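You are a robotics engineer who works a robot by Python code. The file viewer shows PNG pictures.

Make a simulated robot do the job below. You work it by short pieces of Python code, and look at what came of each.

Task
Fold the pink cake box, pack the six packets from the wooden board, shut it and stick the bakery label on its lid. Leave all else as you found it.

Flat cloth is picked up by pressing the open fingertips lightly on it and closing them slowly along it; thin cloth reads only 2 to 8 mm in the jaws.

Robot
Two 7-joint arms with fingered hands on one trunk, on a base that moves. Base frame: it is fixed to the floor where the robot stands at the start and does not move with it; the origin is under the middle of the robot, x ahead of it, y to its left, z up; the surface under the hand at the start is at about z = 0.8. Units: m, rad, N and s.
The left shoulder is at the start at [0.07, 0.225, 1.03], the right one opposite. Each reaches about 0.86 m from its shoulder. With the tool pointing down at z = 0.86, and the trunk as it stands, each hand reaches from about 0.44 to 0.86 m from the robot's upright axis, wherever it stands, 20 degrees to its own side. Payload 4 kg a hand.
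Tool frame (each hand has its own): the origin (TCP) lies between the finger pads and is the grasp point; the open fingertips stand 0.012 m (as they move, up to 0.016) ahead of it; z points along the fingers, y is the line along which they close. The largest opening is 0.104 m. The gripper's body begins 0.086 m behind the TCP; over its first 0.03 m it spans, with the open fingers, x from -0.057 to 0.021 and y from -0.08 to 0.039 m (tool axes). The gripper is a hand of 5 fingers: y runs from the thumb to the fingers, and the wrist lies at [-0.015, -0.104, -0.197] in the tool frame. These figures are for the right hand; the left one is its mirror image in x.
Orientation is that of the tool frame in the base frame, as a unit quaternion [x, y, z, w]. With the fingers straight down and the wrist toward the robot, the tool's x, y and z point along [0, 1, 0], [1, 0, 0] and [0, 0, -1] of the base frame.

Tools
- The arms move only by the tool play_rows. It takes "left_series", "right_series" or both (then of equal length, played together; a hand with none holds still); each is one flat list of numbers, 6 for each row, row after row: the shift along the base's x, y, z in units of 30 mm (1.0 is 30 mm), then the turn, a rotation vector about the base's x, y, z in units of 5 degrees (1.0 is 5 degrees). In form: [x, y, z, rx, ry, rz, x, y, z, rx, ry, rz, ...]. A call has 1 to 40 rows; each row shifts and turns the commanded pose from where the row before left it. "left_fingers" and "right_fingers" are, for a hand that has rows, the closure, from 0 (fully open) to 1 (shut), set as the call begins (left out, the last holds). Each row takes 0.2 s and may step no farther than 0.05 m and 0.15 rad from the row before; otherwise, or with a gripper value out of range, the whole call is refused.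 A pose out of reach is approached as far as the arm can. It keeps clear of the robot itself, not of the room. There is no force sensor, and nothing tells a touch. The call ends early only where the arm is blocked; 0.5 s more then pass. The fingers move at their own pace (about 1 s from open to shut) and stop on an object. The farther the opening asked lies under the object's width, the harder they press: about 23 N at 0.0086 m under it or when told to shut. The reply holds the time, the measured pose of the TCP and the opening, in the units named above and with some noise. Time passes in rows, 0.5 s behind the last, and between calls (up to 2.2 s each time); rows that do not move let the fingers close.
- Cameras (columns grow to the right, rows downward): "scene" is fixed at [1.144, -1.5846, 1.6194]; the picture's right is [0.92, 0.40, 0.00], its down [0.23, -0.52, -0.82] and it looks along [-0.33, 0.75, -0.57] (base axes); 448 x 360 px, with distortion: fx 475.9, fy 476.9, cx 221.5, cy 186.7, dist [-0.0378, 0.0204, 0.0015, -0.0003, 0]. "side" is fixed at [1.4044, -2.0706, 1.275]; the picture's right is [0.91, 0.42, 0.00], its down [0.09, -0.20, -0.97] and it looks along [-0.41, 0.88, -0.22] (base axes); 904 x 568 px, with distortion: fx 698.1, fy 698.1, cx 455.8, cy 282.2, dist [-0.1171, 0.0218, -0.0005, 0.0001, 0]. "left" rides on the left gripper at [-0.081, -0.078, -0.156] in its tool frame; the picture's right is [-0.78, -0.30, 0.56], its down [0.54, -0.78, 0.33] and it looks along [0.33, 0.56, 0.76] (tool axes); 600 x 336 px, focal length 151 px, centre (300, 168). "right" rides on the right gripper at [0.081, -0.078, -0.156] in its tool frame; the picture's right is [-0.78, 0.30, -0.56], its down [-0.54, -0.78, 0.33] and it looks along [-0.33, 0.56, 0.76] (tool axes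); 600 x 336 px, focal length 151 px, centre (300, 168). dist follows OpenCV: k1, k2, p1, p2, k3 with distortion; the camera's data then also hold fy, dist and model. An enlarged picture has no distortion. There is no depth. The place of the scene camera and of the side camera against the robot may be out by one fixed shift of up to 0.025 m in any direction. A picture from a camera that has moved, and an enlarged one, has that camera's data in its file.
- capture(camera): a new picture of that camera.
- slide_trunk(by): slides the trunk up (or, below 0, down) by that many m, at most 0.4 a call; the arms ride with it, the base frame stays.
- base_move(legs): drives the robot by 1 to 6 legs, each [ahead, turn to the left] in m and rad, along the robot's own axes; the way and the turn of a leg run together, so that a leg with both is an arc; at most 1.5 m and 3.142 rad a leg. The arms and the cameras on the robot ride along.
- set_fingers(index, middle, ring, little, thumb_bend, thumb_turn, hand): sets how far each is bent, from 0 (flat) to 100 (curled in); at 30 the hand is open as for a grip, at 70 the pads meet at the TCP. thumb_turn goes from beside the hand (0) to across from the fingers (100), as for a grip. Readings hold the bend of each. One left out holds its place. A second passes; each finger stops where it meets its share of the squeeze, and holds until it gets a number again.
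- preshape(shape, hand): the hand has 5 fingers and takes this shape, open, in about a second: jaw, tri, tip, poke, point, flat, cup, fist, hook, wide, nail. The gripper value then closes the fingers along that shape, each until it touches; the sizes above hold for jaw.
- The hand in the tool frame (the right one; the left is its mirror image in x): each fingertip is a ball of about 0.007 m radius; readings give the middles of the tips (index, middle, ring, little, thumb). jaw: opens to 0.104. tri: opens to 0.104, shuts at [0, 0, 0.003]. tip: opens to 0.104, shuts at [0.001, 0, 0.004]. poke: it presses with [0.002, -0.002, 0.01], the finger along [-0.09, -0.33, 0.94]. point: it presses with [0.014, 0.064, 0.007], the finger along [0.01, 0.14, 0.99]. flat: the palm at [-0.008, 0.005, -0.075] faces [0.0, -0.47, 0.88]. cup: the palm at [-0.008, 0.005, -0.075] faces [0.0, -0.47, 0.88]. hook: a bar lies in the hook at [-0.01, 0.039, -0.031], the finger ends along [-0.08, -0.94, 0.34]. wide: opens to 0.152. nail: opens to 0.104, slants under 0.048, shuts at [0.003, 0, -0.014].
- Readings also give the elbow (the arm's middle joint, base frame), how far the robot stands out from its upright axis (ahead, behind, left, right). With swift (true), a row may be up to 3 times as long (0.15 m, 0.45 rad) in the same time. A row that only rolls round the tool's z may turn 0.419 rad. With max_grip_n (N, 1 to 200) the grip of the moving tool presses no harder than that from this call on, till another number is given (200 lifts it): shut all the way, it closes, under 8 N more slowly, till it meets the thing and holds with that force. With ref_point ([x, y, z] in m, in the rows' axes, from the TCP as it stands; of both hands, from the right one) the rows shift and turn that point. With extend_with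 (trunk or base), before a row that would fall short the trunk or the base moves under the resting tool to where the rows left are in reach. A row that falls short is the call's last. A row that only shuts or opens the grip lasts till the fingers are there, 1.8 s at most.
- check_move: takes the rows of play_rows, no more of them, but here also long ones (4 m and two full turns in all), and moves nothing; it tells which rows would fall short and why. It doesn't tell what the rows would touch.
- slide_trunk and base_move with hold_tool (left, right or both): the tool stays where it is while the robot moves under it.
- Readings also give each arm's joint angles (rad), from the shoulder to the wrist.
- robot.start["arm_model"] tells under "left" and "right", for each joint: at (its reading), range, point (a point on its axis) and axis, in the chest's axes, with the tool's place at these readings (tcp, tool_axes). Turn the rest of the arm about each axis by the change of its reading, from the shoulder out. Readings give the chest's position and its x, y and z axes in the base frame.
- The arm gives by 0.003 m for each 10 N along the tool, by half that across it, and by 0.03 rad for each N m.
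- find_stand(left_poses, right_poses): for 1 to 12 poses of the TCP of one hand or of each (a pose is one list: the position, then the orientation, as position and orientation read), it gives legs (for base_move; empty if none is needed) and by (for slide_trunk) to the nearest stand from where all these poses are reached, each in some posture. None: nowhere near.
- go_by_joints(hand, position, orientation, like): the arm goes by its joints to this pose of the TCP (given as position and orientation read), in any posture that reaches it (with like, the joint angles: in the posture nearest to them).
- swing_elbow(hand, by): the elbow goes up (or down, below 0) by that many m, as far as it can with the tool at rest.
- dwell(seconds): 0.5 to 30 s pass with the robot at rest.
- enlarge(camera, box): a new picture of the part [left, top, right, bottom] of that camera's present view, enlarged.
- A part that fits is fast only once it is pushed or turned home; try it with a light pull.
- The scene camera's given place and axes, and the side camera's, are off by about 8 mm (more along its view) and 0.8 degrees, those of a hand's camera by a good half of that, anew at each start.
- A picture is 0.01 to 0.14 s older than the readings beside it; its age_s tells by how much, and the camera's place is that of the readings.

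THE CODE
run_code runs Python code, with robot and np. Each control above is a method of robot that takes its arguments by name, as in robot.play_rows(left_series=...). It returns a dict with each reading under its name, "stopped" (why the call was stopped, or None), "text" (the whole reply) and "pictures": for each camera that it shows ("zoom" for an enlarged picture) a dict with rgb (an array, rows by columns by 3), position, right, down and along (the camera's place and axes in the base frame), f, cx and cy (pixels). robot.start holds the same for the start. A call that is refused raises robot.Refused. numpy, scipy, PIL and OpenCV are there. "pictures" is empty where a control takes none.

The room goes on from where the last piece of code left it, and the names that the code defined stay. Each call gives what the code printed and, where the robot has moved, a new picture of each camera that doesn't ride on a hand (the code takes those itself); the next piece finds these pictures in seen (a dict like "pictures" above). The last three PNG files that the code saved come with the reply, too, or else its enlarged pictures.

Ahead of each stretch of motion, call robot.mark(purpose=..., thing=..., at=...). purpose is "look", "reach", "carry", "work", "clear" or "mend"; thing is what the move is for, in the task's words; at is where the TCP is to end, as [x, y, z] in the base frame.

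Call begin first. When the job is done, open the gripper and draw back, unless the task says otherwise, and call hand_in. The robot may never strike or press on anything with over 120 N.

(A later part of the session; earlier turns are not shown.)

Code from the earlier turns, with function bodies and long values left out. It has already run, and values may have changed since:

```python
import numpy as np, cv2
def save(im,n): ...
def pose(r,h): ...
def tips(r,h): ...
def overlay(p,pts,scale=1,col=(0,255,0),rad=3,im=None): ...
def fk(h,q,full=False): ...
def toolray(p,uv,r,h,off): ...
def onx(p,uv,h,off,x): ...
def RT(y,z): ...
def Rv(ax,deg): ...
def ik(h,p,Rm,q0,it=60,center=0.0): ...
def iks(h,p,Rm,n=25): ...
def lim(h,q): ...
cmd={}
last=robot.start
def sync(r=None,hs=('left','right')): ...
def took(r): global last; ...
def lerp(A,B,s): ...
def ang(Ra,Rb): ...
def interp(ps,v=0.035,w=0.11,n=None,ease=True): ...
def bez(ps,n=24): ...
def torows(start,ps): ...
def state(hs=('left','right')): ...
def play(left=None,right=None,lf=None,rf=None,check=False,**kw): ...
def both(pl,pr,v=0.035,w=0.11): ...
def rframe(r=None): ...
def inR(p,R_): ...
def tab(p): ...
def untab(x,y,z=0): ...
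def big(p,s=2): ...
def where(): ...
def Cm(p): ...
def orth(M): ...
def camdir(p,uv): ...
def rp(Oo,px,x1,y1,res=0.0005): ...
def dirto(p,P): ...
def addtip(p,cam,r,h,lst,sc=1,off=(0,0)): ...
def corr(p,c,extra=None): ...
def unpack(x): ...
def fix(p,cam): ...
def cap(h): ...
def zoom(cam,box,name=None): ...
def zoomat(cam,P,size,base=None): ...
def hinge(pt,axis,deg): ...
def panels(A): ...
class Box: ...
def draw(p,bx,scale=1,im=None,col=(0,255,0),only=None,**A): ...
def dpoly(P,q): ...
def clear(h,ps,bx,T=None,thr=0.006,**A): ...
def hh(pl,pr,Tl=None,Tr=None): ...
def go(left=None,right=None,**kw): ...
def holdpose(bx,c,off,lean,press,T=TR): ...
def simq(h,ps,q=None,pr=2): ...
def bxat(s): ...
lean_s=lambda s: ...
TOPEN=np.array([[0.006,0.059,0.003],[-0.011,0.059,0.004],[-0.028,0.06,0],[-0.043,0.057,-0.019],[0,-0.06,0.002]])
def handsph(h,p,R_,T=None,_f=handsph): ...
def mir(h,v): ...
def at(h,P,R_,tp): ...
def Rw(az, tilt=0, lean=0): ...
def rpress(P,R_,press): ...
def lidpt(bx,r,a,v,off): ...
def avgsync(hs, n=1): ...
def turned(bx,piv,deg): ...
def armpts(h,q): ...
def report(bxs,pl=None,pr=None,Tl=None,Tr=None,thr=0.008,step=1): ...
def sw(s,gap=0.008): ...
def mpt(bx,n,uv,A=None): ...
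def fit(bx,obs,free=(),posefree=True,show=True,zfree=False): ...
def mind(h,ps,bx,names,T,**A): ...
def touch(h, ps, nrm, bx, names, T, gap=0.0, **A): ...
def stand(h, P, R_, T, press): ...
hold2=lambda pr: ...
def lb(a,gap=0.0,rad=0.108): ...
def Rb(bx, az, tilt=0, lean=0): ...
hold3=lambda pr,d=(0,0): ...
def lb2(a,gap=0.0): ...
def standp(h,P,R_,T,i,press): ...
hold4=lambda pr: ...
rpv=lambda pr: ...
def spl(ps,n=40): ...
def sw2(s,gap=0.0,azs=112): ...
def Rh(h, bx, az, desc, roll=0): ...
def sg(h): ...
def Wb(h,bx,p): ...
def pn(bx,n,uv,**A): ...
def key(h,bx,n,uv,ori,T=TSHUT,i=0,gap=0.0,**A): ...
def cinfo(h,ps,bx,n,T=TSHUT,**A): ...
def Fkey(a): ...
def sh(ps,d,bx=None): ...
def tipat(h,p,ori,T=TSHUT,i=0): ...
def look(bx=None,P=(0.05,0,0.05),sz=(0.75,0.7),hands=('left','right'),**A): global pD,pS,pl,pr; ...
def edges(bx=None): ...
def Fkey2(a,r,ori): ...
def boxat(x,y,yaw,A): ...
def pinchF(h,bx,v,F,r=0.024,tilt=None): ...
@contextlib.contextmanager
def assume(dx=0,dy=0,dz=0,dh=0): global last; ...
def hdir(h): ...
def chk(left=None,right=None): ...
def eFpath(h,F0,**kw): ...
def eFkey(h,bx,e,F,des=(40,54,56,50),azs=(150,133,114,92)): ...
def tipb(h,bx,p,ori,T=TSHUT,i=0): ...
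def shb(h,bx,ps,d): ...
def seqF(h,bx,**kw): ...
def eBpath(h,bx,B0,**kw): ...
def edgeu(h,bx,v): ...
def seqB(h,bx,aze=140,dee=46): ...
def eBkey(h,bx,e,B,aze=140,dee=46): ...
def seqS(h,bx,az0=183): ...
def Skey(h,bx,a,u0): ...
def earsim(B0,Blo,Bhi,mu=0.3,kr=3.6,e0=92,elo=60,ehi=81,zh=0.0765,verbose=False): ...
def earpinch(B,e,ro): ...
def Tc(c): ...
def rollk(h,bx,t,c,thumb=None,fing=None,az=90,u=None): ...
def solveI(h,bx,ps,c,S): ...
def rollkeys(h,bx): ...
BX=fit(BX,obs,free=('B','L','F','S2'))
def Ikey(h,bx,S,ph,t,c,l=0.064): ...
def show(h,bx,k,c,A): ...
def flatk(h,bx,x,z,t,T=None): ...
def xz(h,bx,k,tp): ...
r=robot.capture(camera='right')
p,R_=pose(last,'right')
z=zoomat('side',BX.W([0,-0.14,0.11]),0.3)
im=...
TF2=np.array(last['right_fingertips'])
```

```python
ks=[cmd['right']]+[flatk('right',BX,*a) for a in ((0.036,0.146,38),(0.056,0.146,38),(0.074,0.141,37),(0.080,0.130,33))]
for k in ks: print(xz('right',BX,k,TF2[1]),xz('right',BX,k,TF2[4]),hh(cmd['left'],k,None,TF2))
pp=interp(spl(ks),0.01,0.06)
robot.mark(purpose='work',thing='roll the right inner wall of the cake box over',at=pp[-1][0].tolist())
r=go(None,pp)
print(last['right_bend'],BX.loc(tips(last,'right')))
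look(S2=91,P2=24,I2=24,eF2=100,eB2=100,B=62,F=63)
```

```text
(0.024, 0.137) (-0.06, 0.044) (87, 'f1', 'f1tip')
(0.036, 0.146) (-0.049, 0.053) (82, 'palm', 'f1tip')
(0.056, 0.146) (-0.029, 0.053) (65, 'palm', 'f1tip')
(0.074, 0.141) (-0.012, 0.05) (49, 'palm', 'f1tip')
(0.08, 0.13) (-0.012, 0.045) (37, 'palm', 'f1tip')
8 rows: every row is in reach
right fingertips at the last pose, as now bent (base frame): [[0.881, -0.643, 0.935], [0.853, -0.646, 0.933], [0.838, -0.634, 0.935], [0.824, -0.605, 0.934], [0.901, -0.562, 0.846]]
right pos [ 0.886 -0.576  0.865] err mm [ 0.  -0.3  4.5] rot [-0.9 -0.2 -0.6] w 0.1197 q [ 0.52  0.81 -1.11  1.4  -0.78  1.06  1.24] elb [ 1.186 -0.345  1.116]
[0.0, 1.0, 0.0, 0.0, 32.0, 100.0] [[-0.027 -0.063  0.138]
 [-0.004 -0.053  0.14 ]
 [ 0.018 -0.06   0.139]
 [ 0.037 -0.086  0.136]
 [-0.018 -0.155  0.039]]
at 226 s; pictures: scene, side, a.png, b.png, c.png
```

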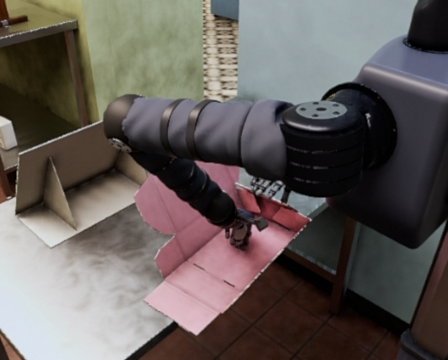

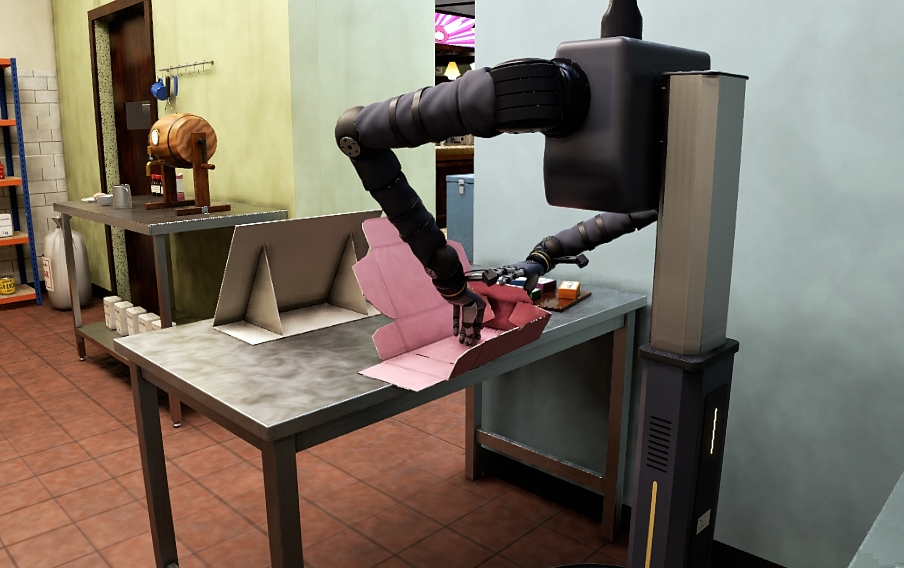

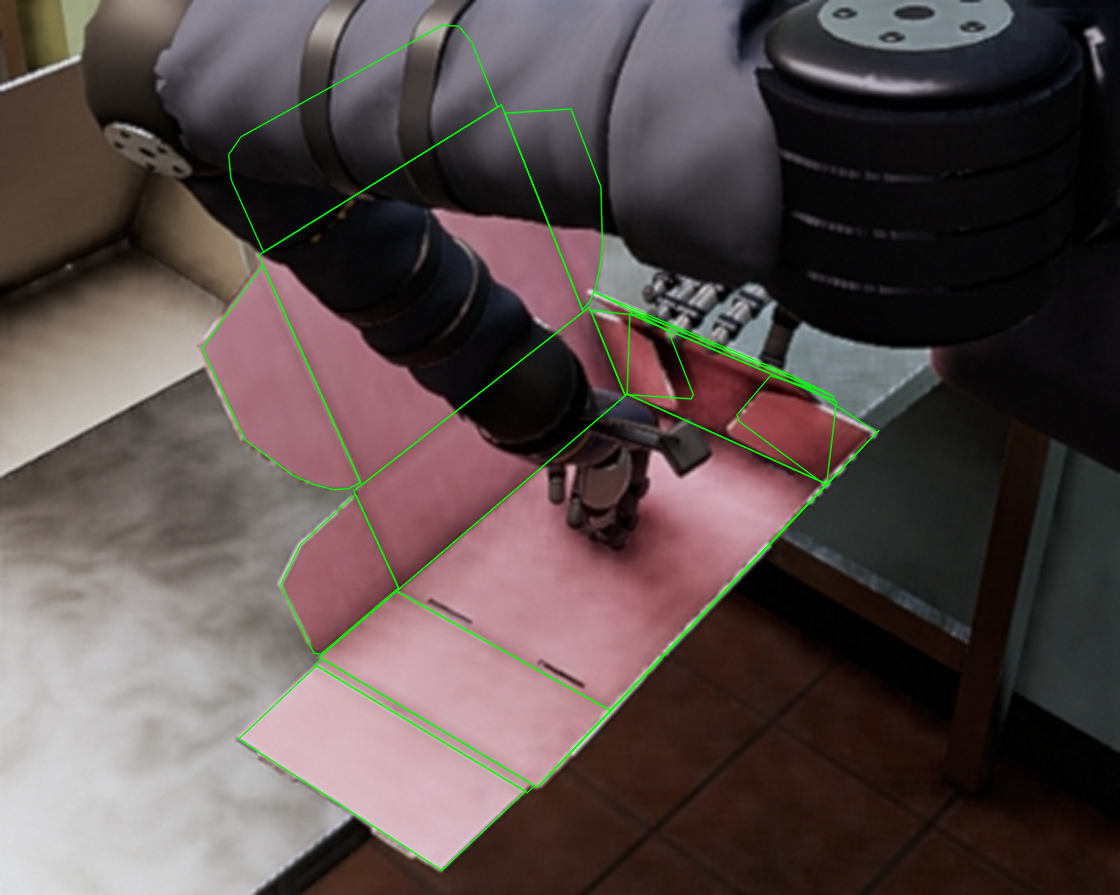

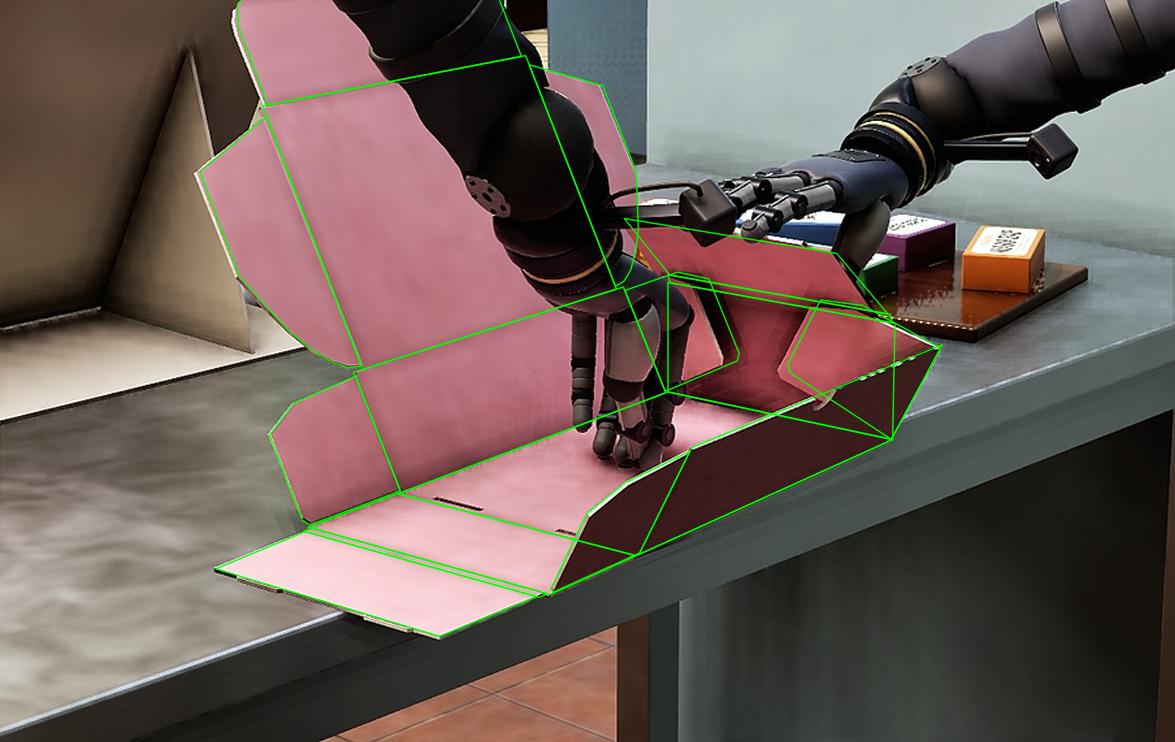

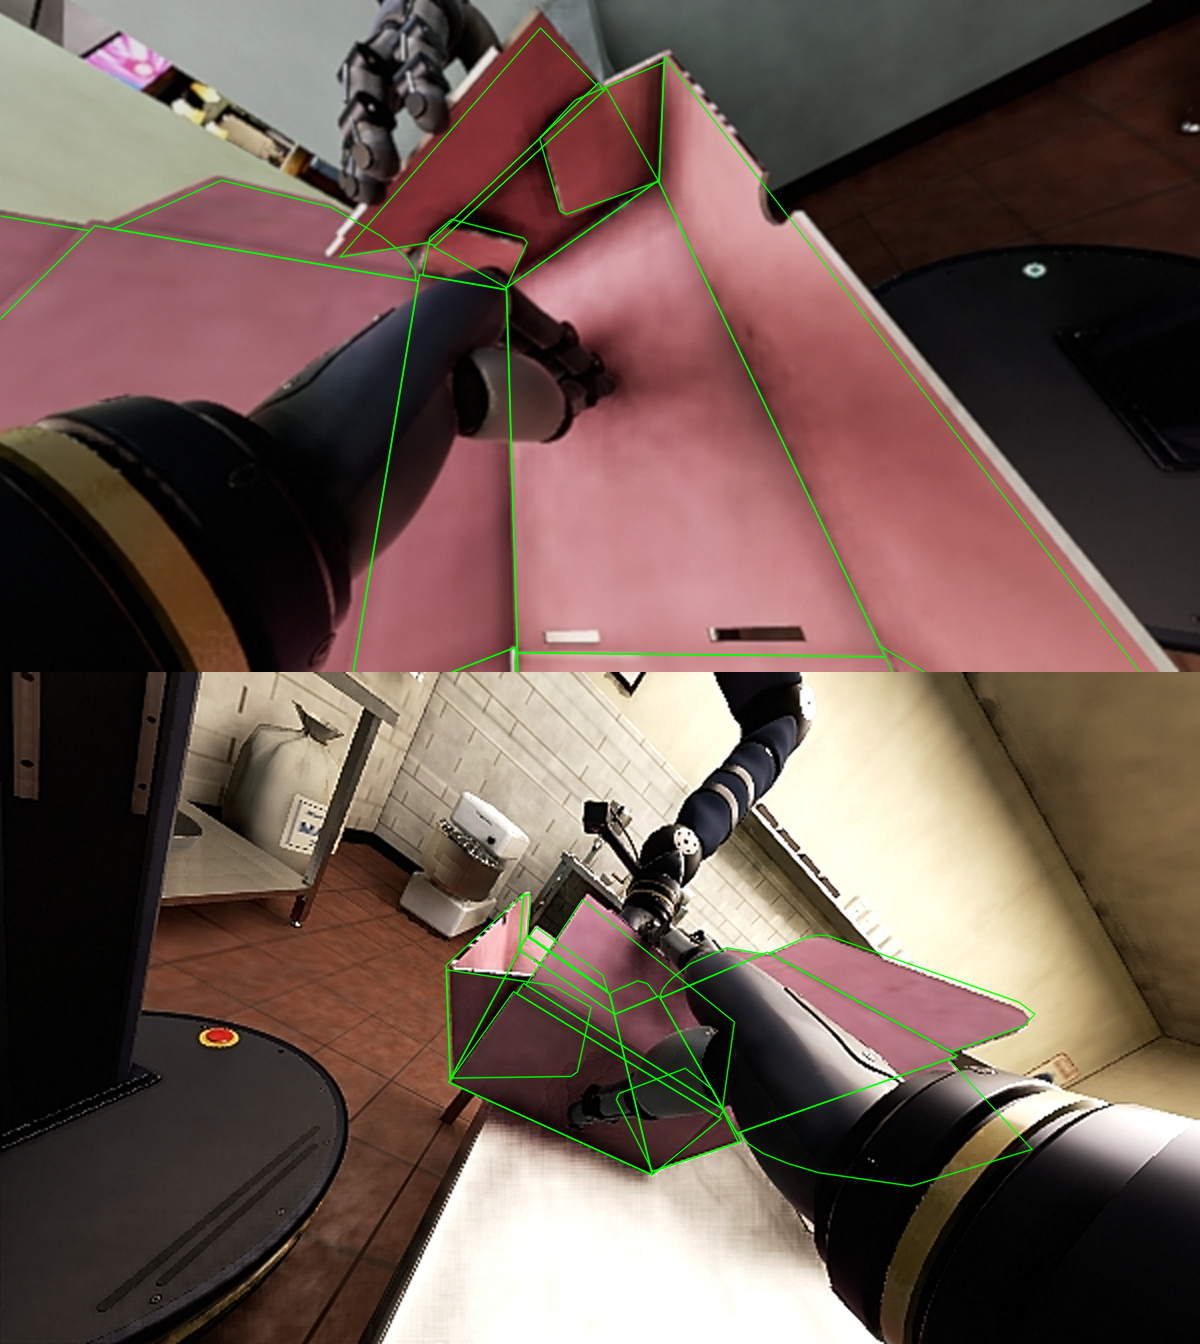

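```python
print(last['right_fingertips']); TF2[4]=last['right_fingertips'][4]
ks=[cmd['right']]+[flatk('right',BX,*a) for a in ((0.084,0.109,26),(0.086,0.089,20))]
for k in ks: print(xz('right',BX,k,TF2[1]),xz('right',BX,k,TF2[4]),hh(cmd['left'],k,None,TF2))
pp=interp(spl(ks),0.008,0.05)
r=go(None,pp)
print(last['right_bend'],BX.loc(tips(last,'right')))
look(S2=90,P2=41,I2=41,eF2=115,eB2=115,B=66,F=68)
```

```text
[[0.0116, 0.0955, -0.0249], [-0.0115, 0.1054, -0.0213], [-0.0334, 0.0991, -0.0245], [-0.0529, 0.0761, -0.0366], [0.0014, -0.0357, 0.0054]]
(0.08, 0.13) (-0.023, 0.035) (37, 'palm', 'f1tip')
(0.084, 0.109) (-0.03, 0.027) (22, 'palm', 'f1tip')
(0.086, 0.089) (-0.036, 0.02) (15, 'f0', 'f1tip')
6 rows: every row is in reach
right fingertips at the last pose, as now bent (base frame): [[0.88, -0.649, 0.894], [0.855, -0.654, 0.896], [0.835, -0.64, 0.895], [0.822, -0.612, 0.901], [0.896, -0.539, 0.822]]
right pos [ 0.887 -0.569  0.844] err mm [-0.6 -1.   5.6] rot [-1.   0.2 -0.7] w 0.1233 q [ 0.6   0.84 -1.22  1.49 -0.99  0.91  1.42] elb [ 1.178 -0.335  1.133]
[0.0, 1.0, 0.0, 0.0, 32.0, 100.0] [[-0.027 -0.053  0.104]
 [-0.003 -0.045  0.1  ]
 [ 0.019 -0.053  0.103]
 [ 0.038 -0.078  0.104]
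 [-0.018 -0.165  0.024]]
at 228 s; pictures: scene, side, a.png, b.png, c.png
```

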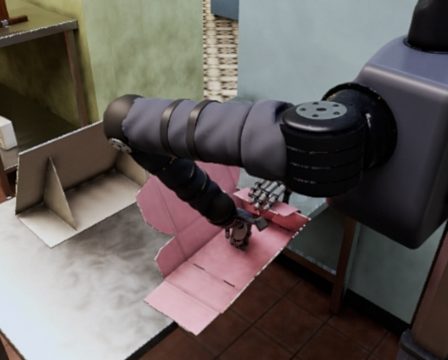

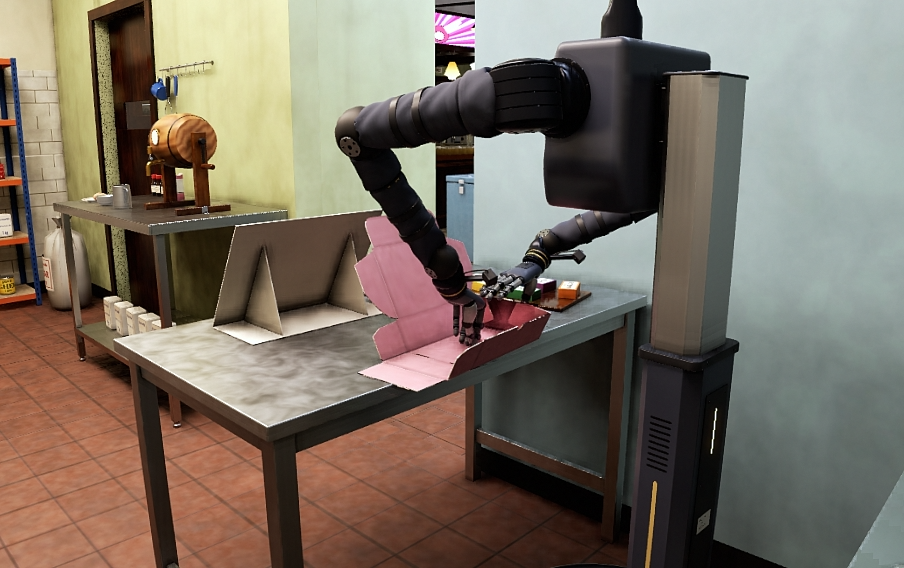

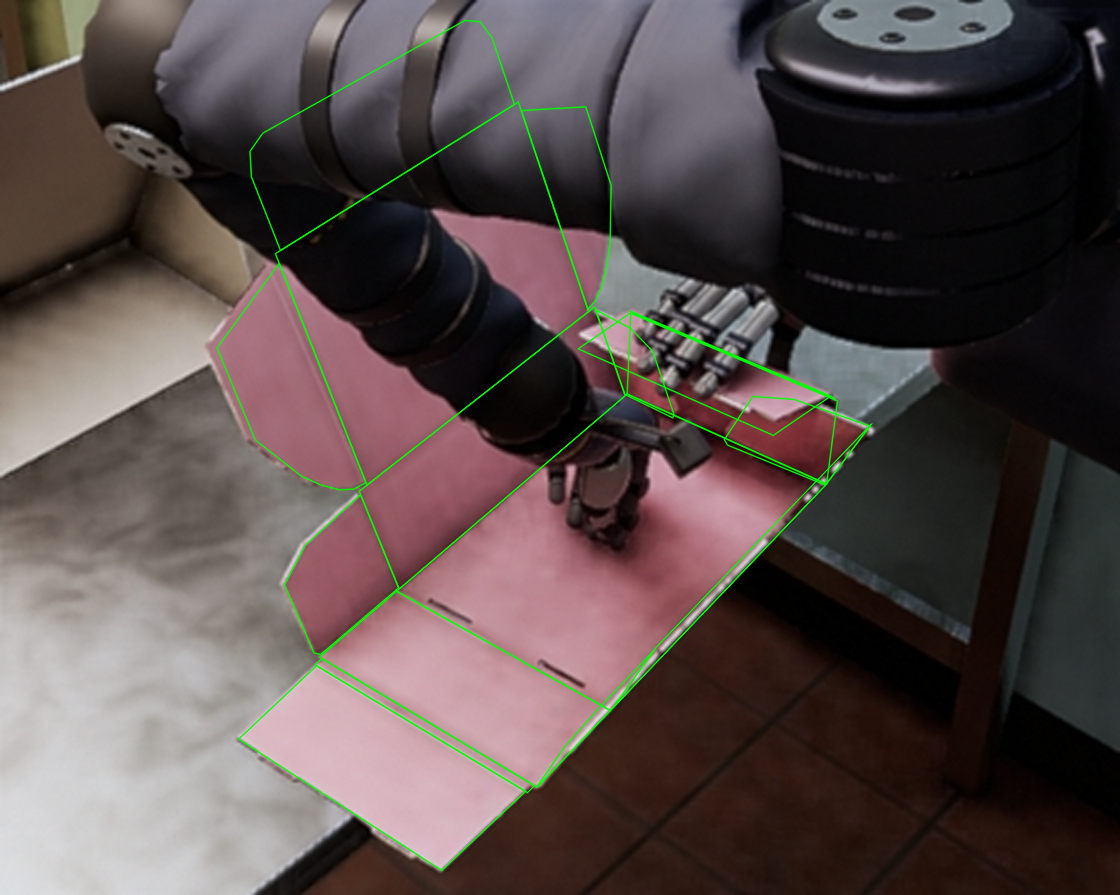

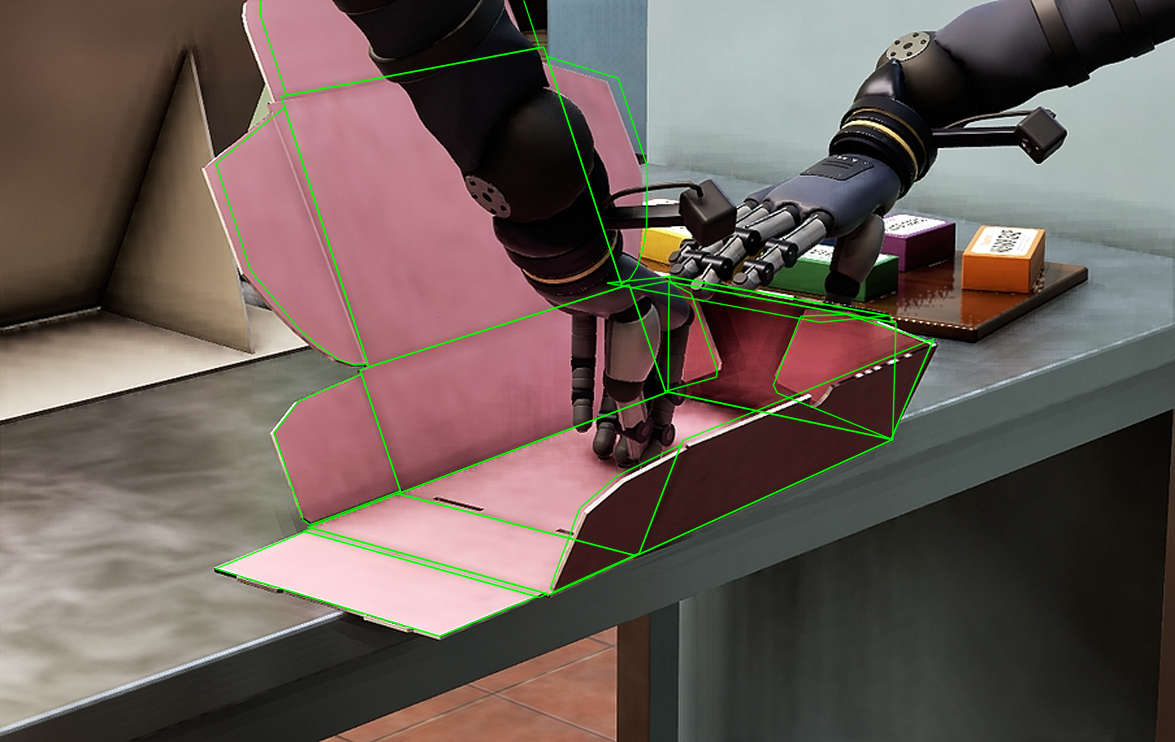

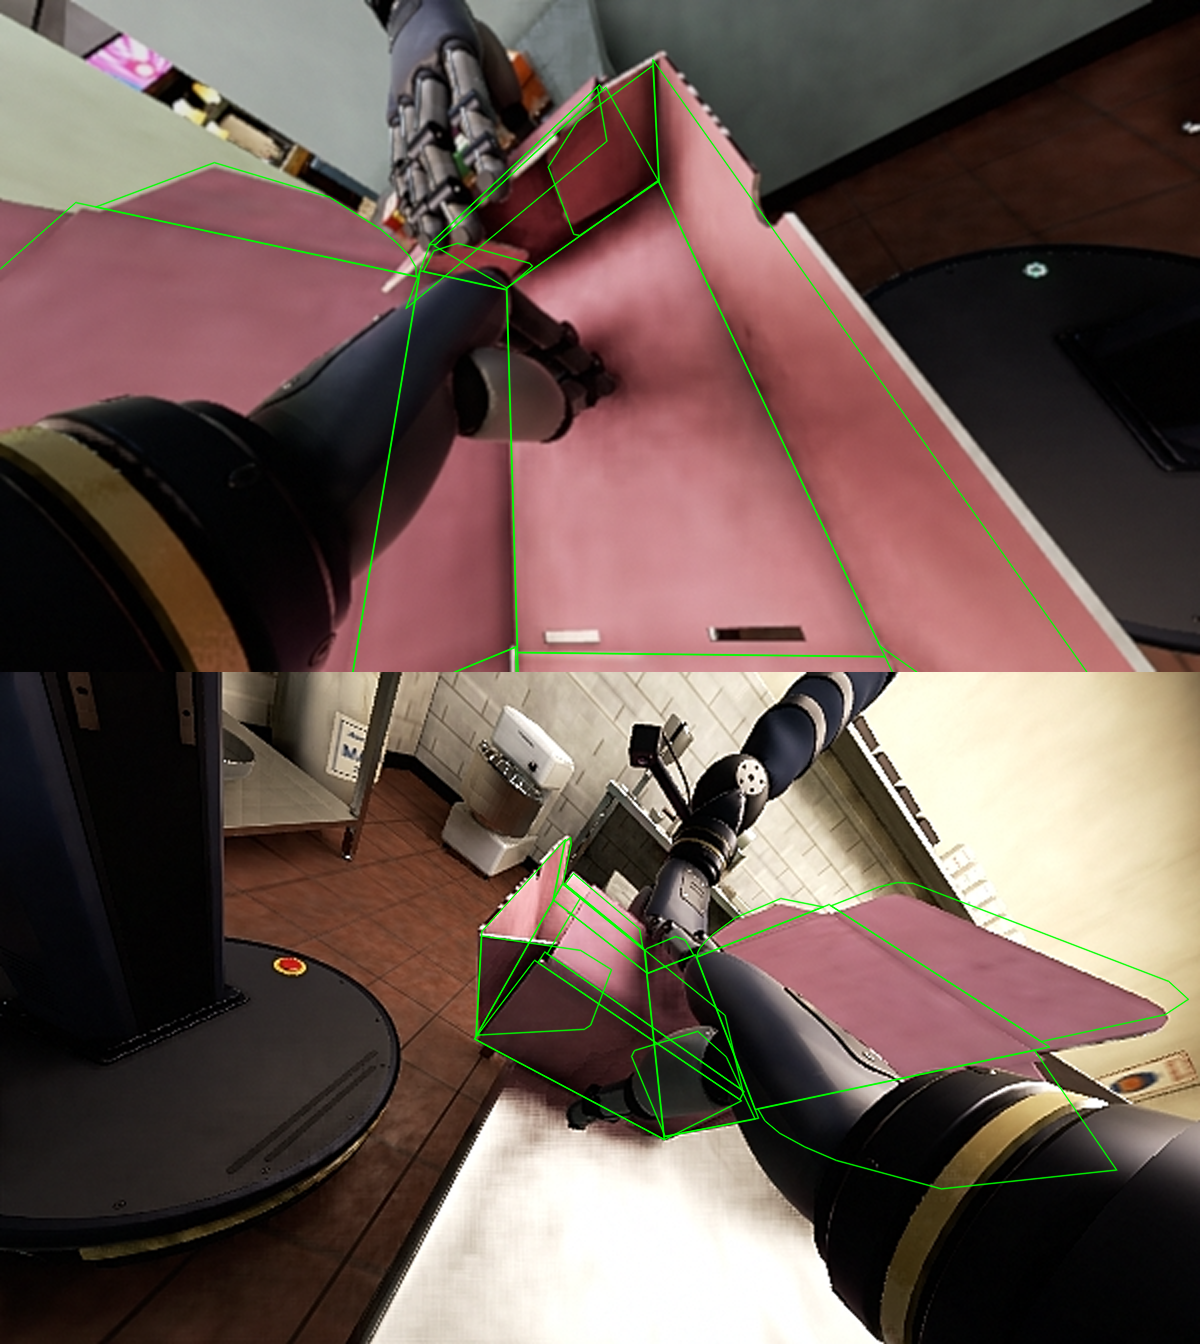

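```python
def rd(h='right'):
    T=BX.loc(tips(last,h)); print(last[h+'_bend'],'x,z:',[(round(float(0.1325-sg(h)*p[1]),3),round(float(p[2]),3)) for p in T],'u',T[:,0].round(3),'err',((pose(last,h)[0]-cmd[h][0])@BX.R*1000).round(1))
took(robot.set_fingers(index=0,middle=0,ring=0,little=0,thumb_bend=70,thumb_turn=100,hand='right')); rd()
```

```text
[0.0, 0.0, 0.0, 0.0, 32.0, 100.0] x,z: [(0.08, 0.107), (0.091, 0.103), (0.079, 0.103), (0.054, 0.104), (-0.018, 0.03)] u [-0.03  -0.006  0.017  0.037 -0.015] err [0.2 0.9 5.1]
at 229 s; pictures: scene, side
```

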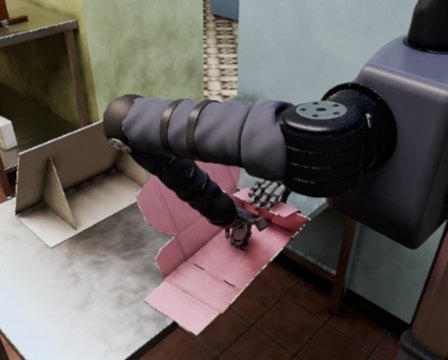

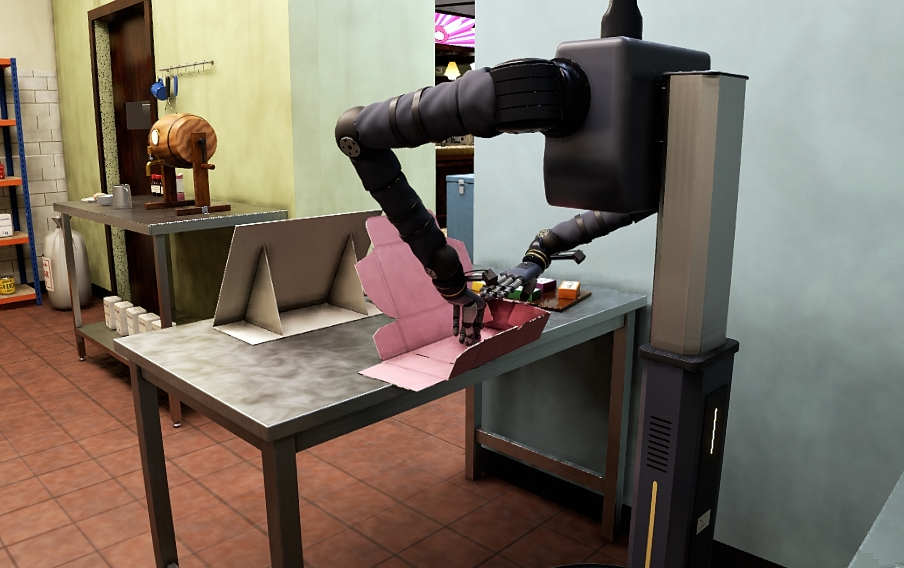

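```python
took(robot.set_fingers(index=14,middle=16,ring=14,little=14,thumb_bend=72,thumb_turn=100,hand='right')); rd(); print(last['right_fingertips'])
look(S2=90,P2=45,I2=45,eF2=115,eB2=115,B=68,F=70)
```

```text
[1.0, 3.0, 3.0, 16.0, 32.0, 100.0] x,z: [(0.08, 0.1), (0.09, 0.096), (0.08, 0.099), (0.053, 0.097), (-0.014, 0.035)] u [-0.026 -0.005  0.017  0.031 -0.014] err [0.5 4.9 9.3]
[[0.0097, 0.0937, -0.0206], [-0.0109, 0.1012, -0.0129], [-0.0337, 0.093, -0.019], [-0.0473, 0.0676, -0.0271], [-0.0018, -0.0178, 0.0055]]
at 231 s; pictures: scene, side, a.png, b.png, c.png
```

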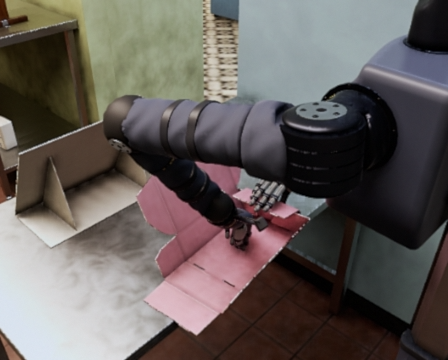

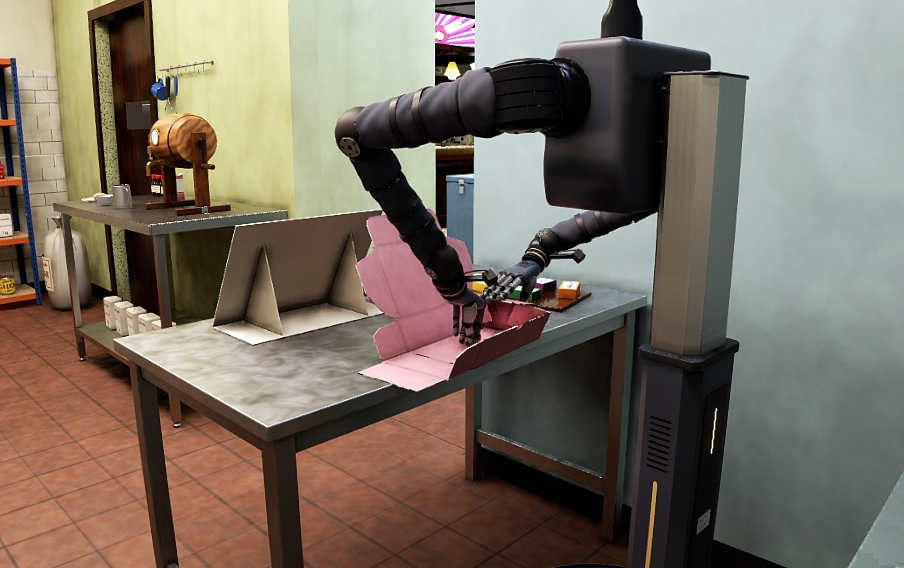

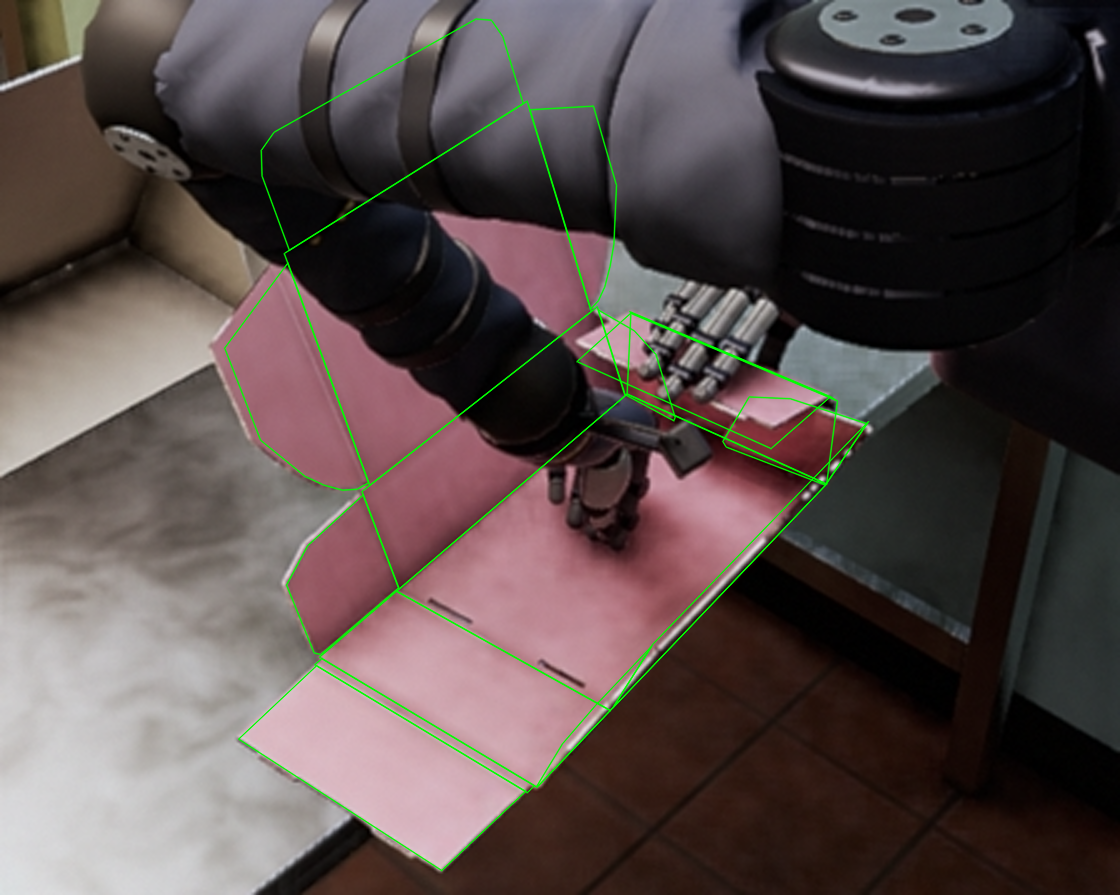

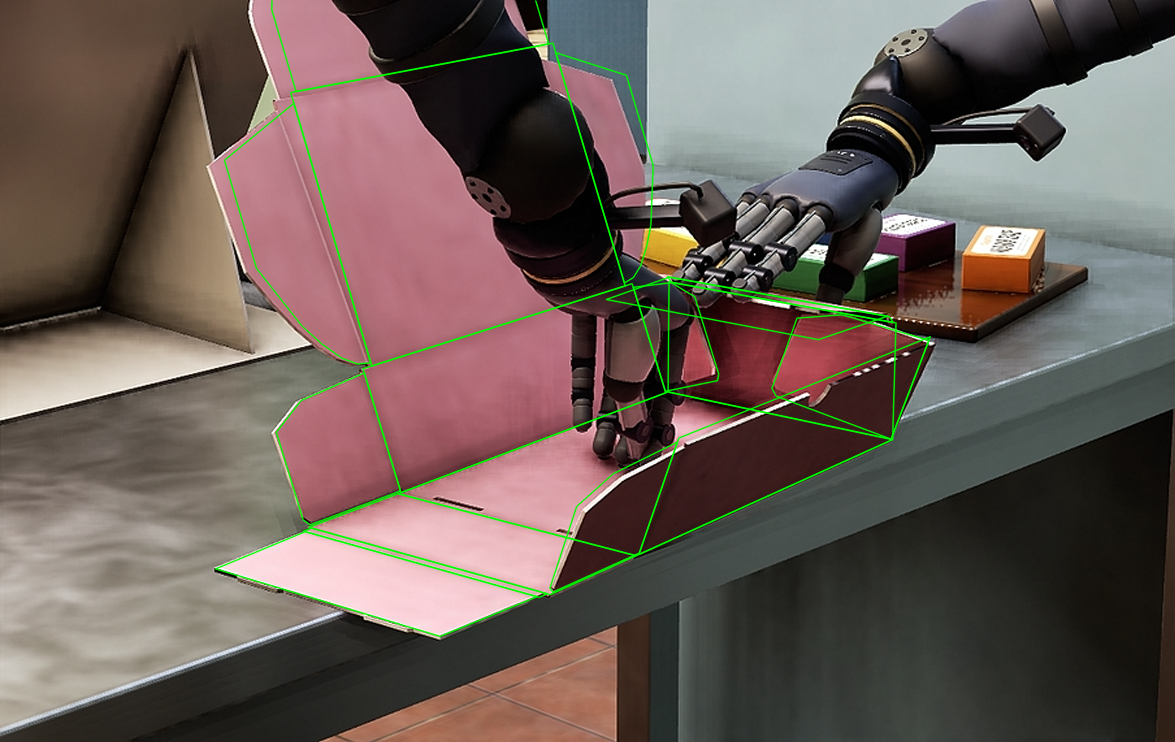

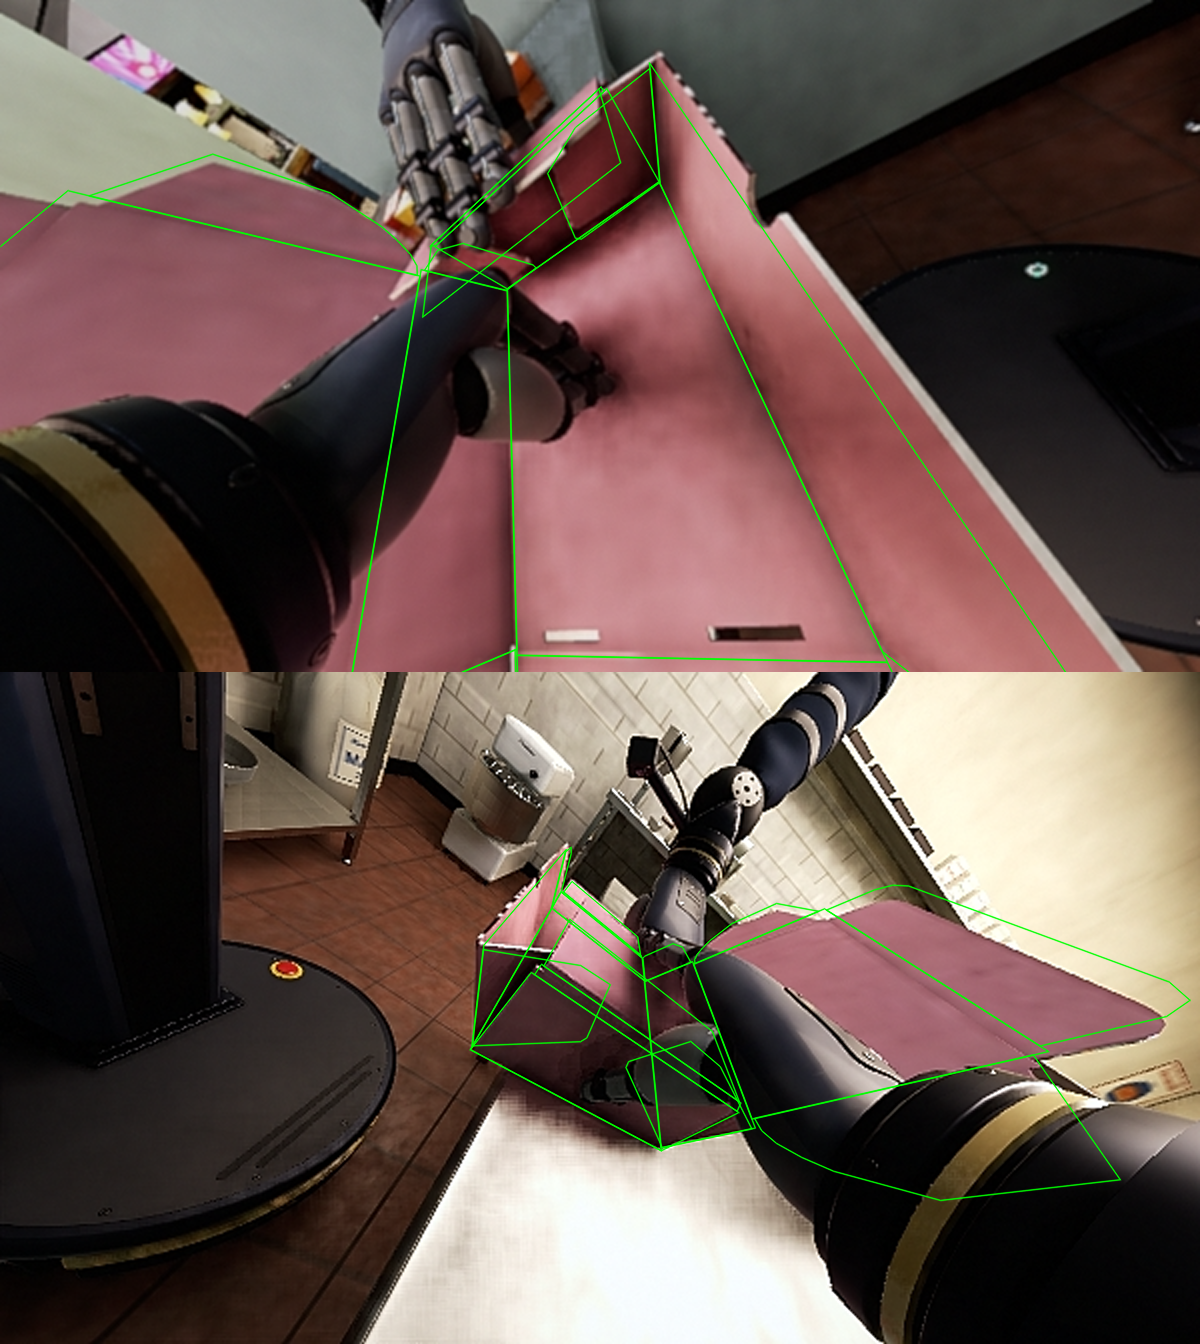

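```python
state(['right'])
z1=zoomat('side',BX.W([-0.02,-0.12,0.06]),0.26); save(big(z1,1.3),'a')
z2=zoom('left',[180,10,380,165]); save(big(z2,2),'b')
z3_=zoom('right',[220,100,400,250]); save(big(z3_,2),'c')
```

```text
right pos [ 0.886 -0.572  0.848] err mm [-1.6 -4.7  9.3] rot [-1.7  0.8 -0.1] w 0.0998 q [ 0.6   0.84 -1.22  1.49 -0.98  0.92  1.41] elb [ 1.181 -0.335  1.131]
at 231 s; pictures: a.png, b.png, c.png
```

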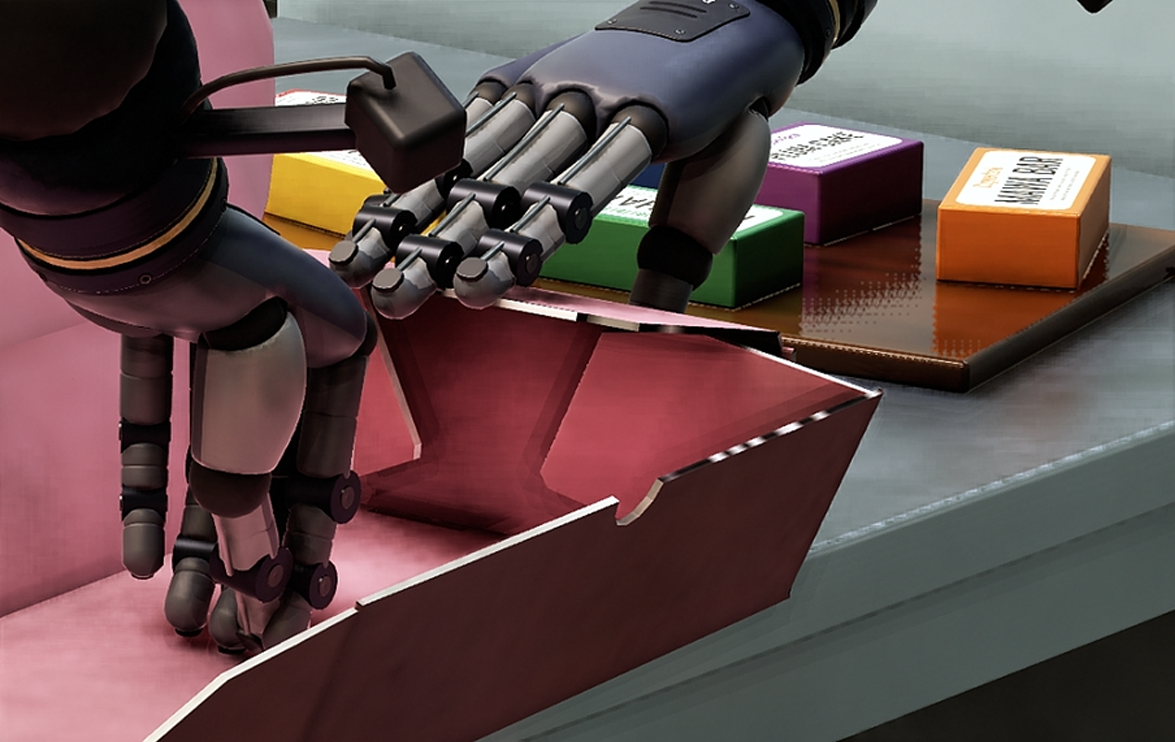

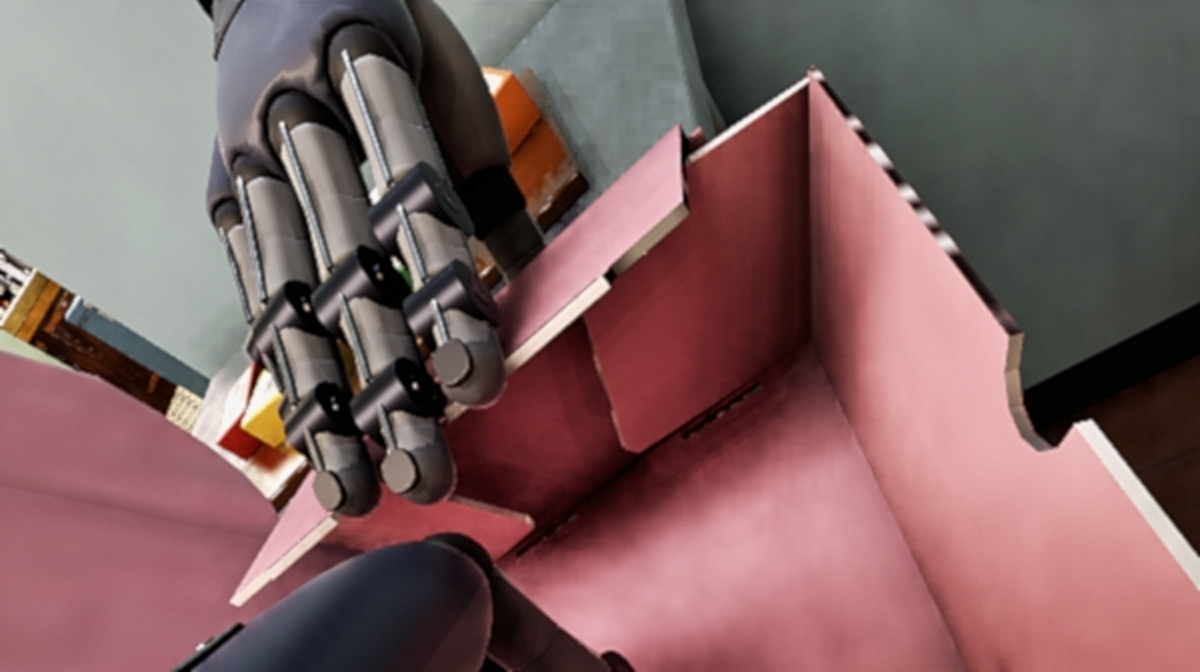

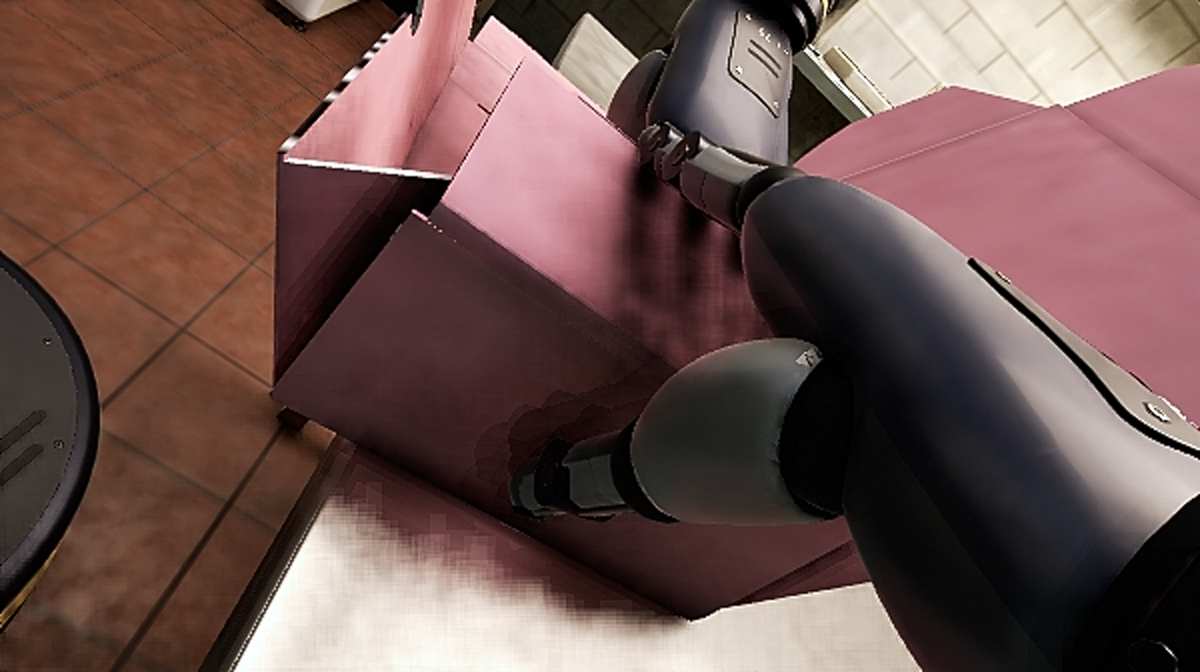

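```python
took(robot.set_fingers(index=0,middle=0,ring=0,little=0,hand='right')); rd()
BX.A.update(S2=90,P2=37,I2=37,eF2=113,eB2=116,B=64,F=66,L=0)
def lidhook(B,L,ori,r=0.284):
    return key('left',BX,'T',(0.085+r,0.02),ori,T=TOPEN,i=0,B=B,L=L)
H0=lidhook(64,0,(150,52,0)); HK=[lidhook(B,L,(az,50,0)) for B,L,az in ((72,2,146),(79,4,142),(86,5,138))]
for k,(B,L) in zip([H0]+HK,((64,0),(72,2),(79,4),(86,5))): print(BX.loc(k[0]),cinfo('left',k,BX,'T',TOPEN,B=B,L=L),clear('left',k,BX,TOPEN,0.02,B=B,L=L),hh(k,cmd['right'],TOPEN,None),clear('right',cmd['right'],BX,None,0.02,B=B,L=L,S2=0,P2=0,I2=0,eF2=0,eB2=0))
L0=cmd['left']; Ha=sh(H0,[0.015,0,0.05])
PH=interp(spl([L0,sh(L0,[0,0.005,0.06]),(BX.W([0.02,0.05,0.22]),lerp(L0,H0,0.6)[1]),(BX.loc(Ha[0])*0+BX.W([0.10,0.06,0.325]),H0[1]),Ha,sh(H0,[0.012,0,0.0])]),0.035,0.11)
for i,x in enumerate(PH): print(BX.loc(x[0]),clear('left',x,BX,Tc(max(0,min(1,1-0.15*(i-3)))),0.02),hh(x,cmd['right'],Tc(max(0,min(1,1-0.15*(i-3)))),None))
print(chk(PH+interp([PH[-1],H0]+HK,0.02,0.1)))
```

```text
[1.0, 1.0, 1.0, 3.0, 32.0, 100.0] x,z: [(0.08, 0.101), (0.089, 0.097), (0.081, 0.1), (0.057, 0.104), (-0.012, 0.033)] u [-0.027 -0.006  0.017  0.034 -0.014] err [0.2 4.2 8.2]
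[0.199 0.054 0.229] f0 at [0.394 0.026] off-normal 20 {'T:f0': 0, 'T:f3': 16} (215, 'thtip', 'f2tip') {'S2:thtip': 18}
[0.153 0.058 0.254] f0 at [0.394 0.028] off-normal 55 {'T:f0': 0, 'T:f0tip': 17} (211, 'thtip', 'f2tip') {'S2:thtip': 18}
[0.107 0.061 0.268] f0 at [0.394 0.027] off-normal 18 {'T:f0': 0, 'T:f0tip': 10} (212, 'thtip', 'f1tip') {'S2:thtip': 18}
[0.067 0.063 0.275] f0 at [0.394 0.028] off-normal 31 {'T:f0': 0, 'T:f0tip': 7} (206, 'f0tip', 'f2') {'S2:thtip': 18}
[-0.003  0.017  0.023] {'base:thtip': 14, 'base:f1tip': 12, 'base:f2tip': 14, 'base:f0tip': 10, 'table:f0tip': 13} (18, 'f1', 'f1tip')
[-0.003  0.02   0.057] {} (24, 'f1', 'f1tip')
[-0.002  0.024  0.091] {} (43, 'f1', 'f1tip')
[0.    0.031 0.124] {} (65, 'f0tip', 'f1tip')
[0.004 0.038 0.154] {} (78, 'f0tip', 'f1tip')
[0.01  0.045 0.183] {} (98, 'f0tip', 'f1tip')
[0.017 0.049 0.21 ] {} (121, 'f0tip', 'f1')
[0.028 0.051 0.242] {} (151, 'f0tip', 'f1')
[0.042 0.054 0.273] {} (185, 'f0tip', 'f1')
[0.061 0.056 0.301] {} (221, 'f0tip', 'f2')
[0.088 0.059 0.322] {} (244, 'thtip', 'f1')
[0.122 0.06  0.322] {} (251, 'thtip', 'f1')
[0.156 0.059 0.314] {} (254, 'thtip', 'f2tip')
[0.188 0.057 0.302] {} (256, 'thtip', 'f2tip')
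[0.214 0.055 0.281] {} (254, 'thtip', 'f2tip')
[0.213 0.054 0.247] {'T:f0': 19} (233, 'thtip', 'f2tip')
[0.211 0.054 0.229] {'L:thtip': 19, 'T:f0': 9} (222, 'thtip', 'f2tip')
left hand would fall short: row 3, 4, 5, 6, 7, 8, 9, 10, 11 (row 3: joint 3, 5 at its end (1 is at the shoulder); short by 0.024 m and 0.052 rad; another posture of the arm reaches the last pose; with extend_with the robot looks for a place from which the rows
at 232 s; pictures: scene, side
```

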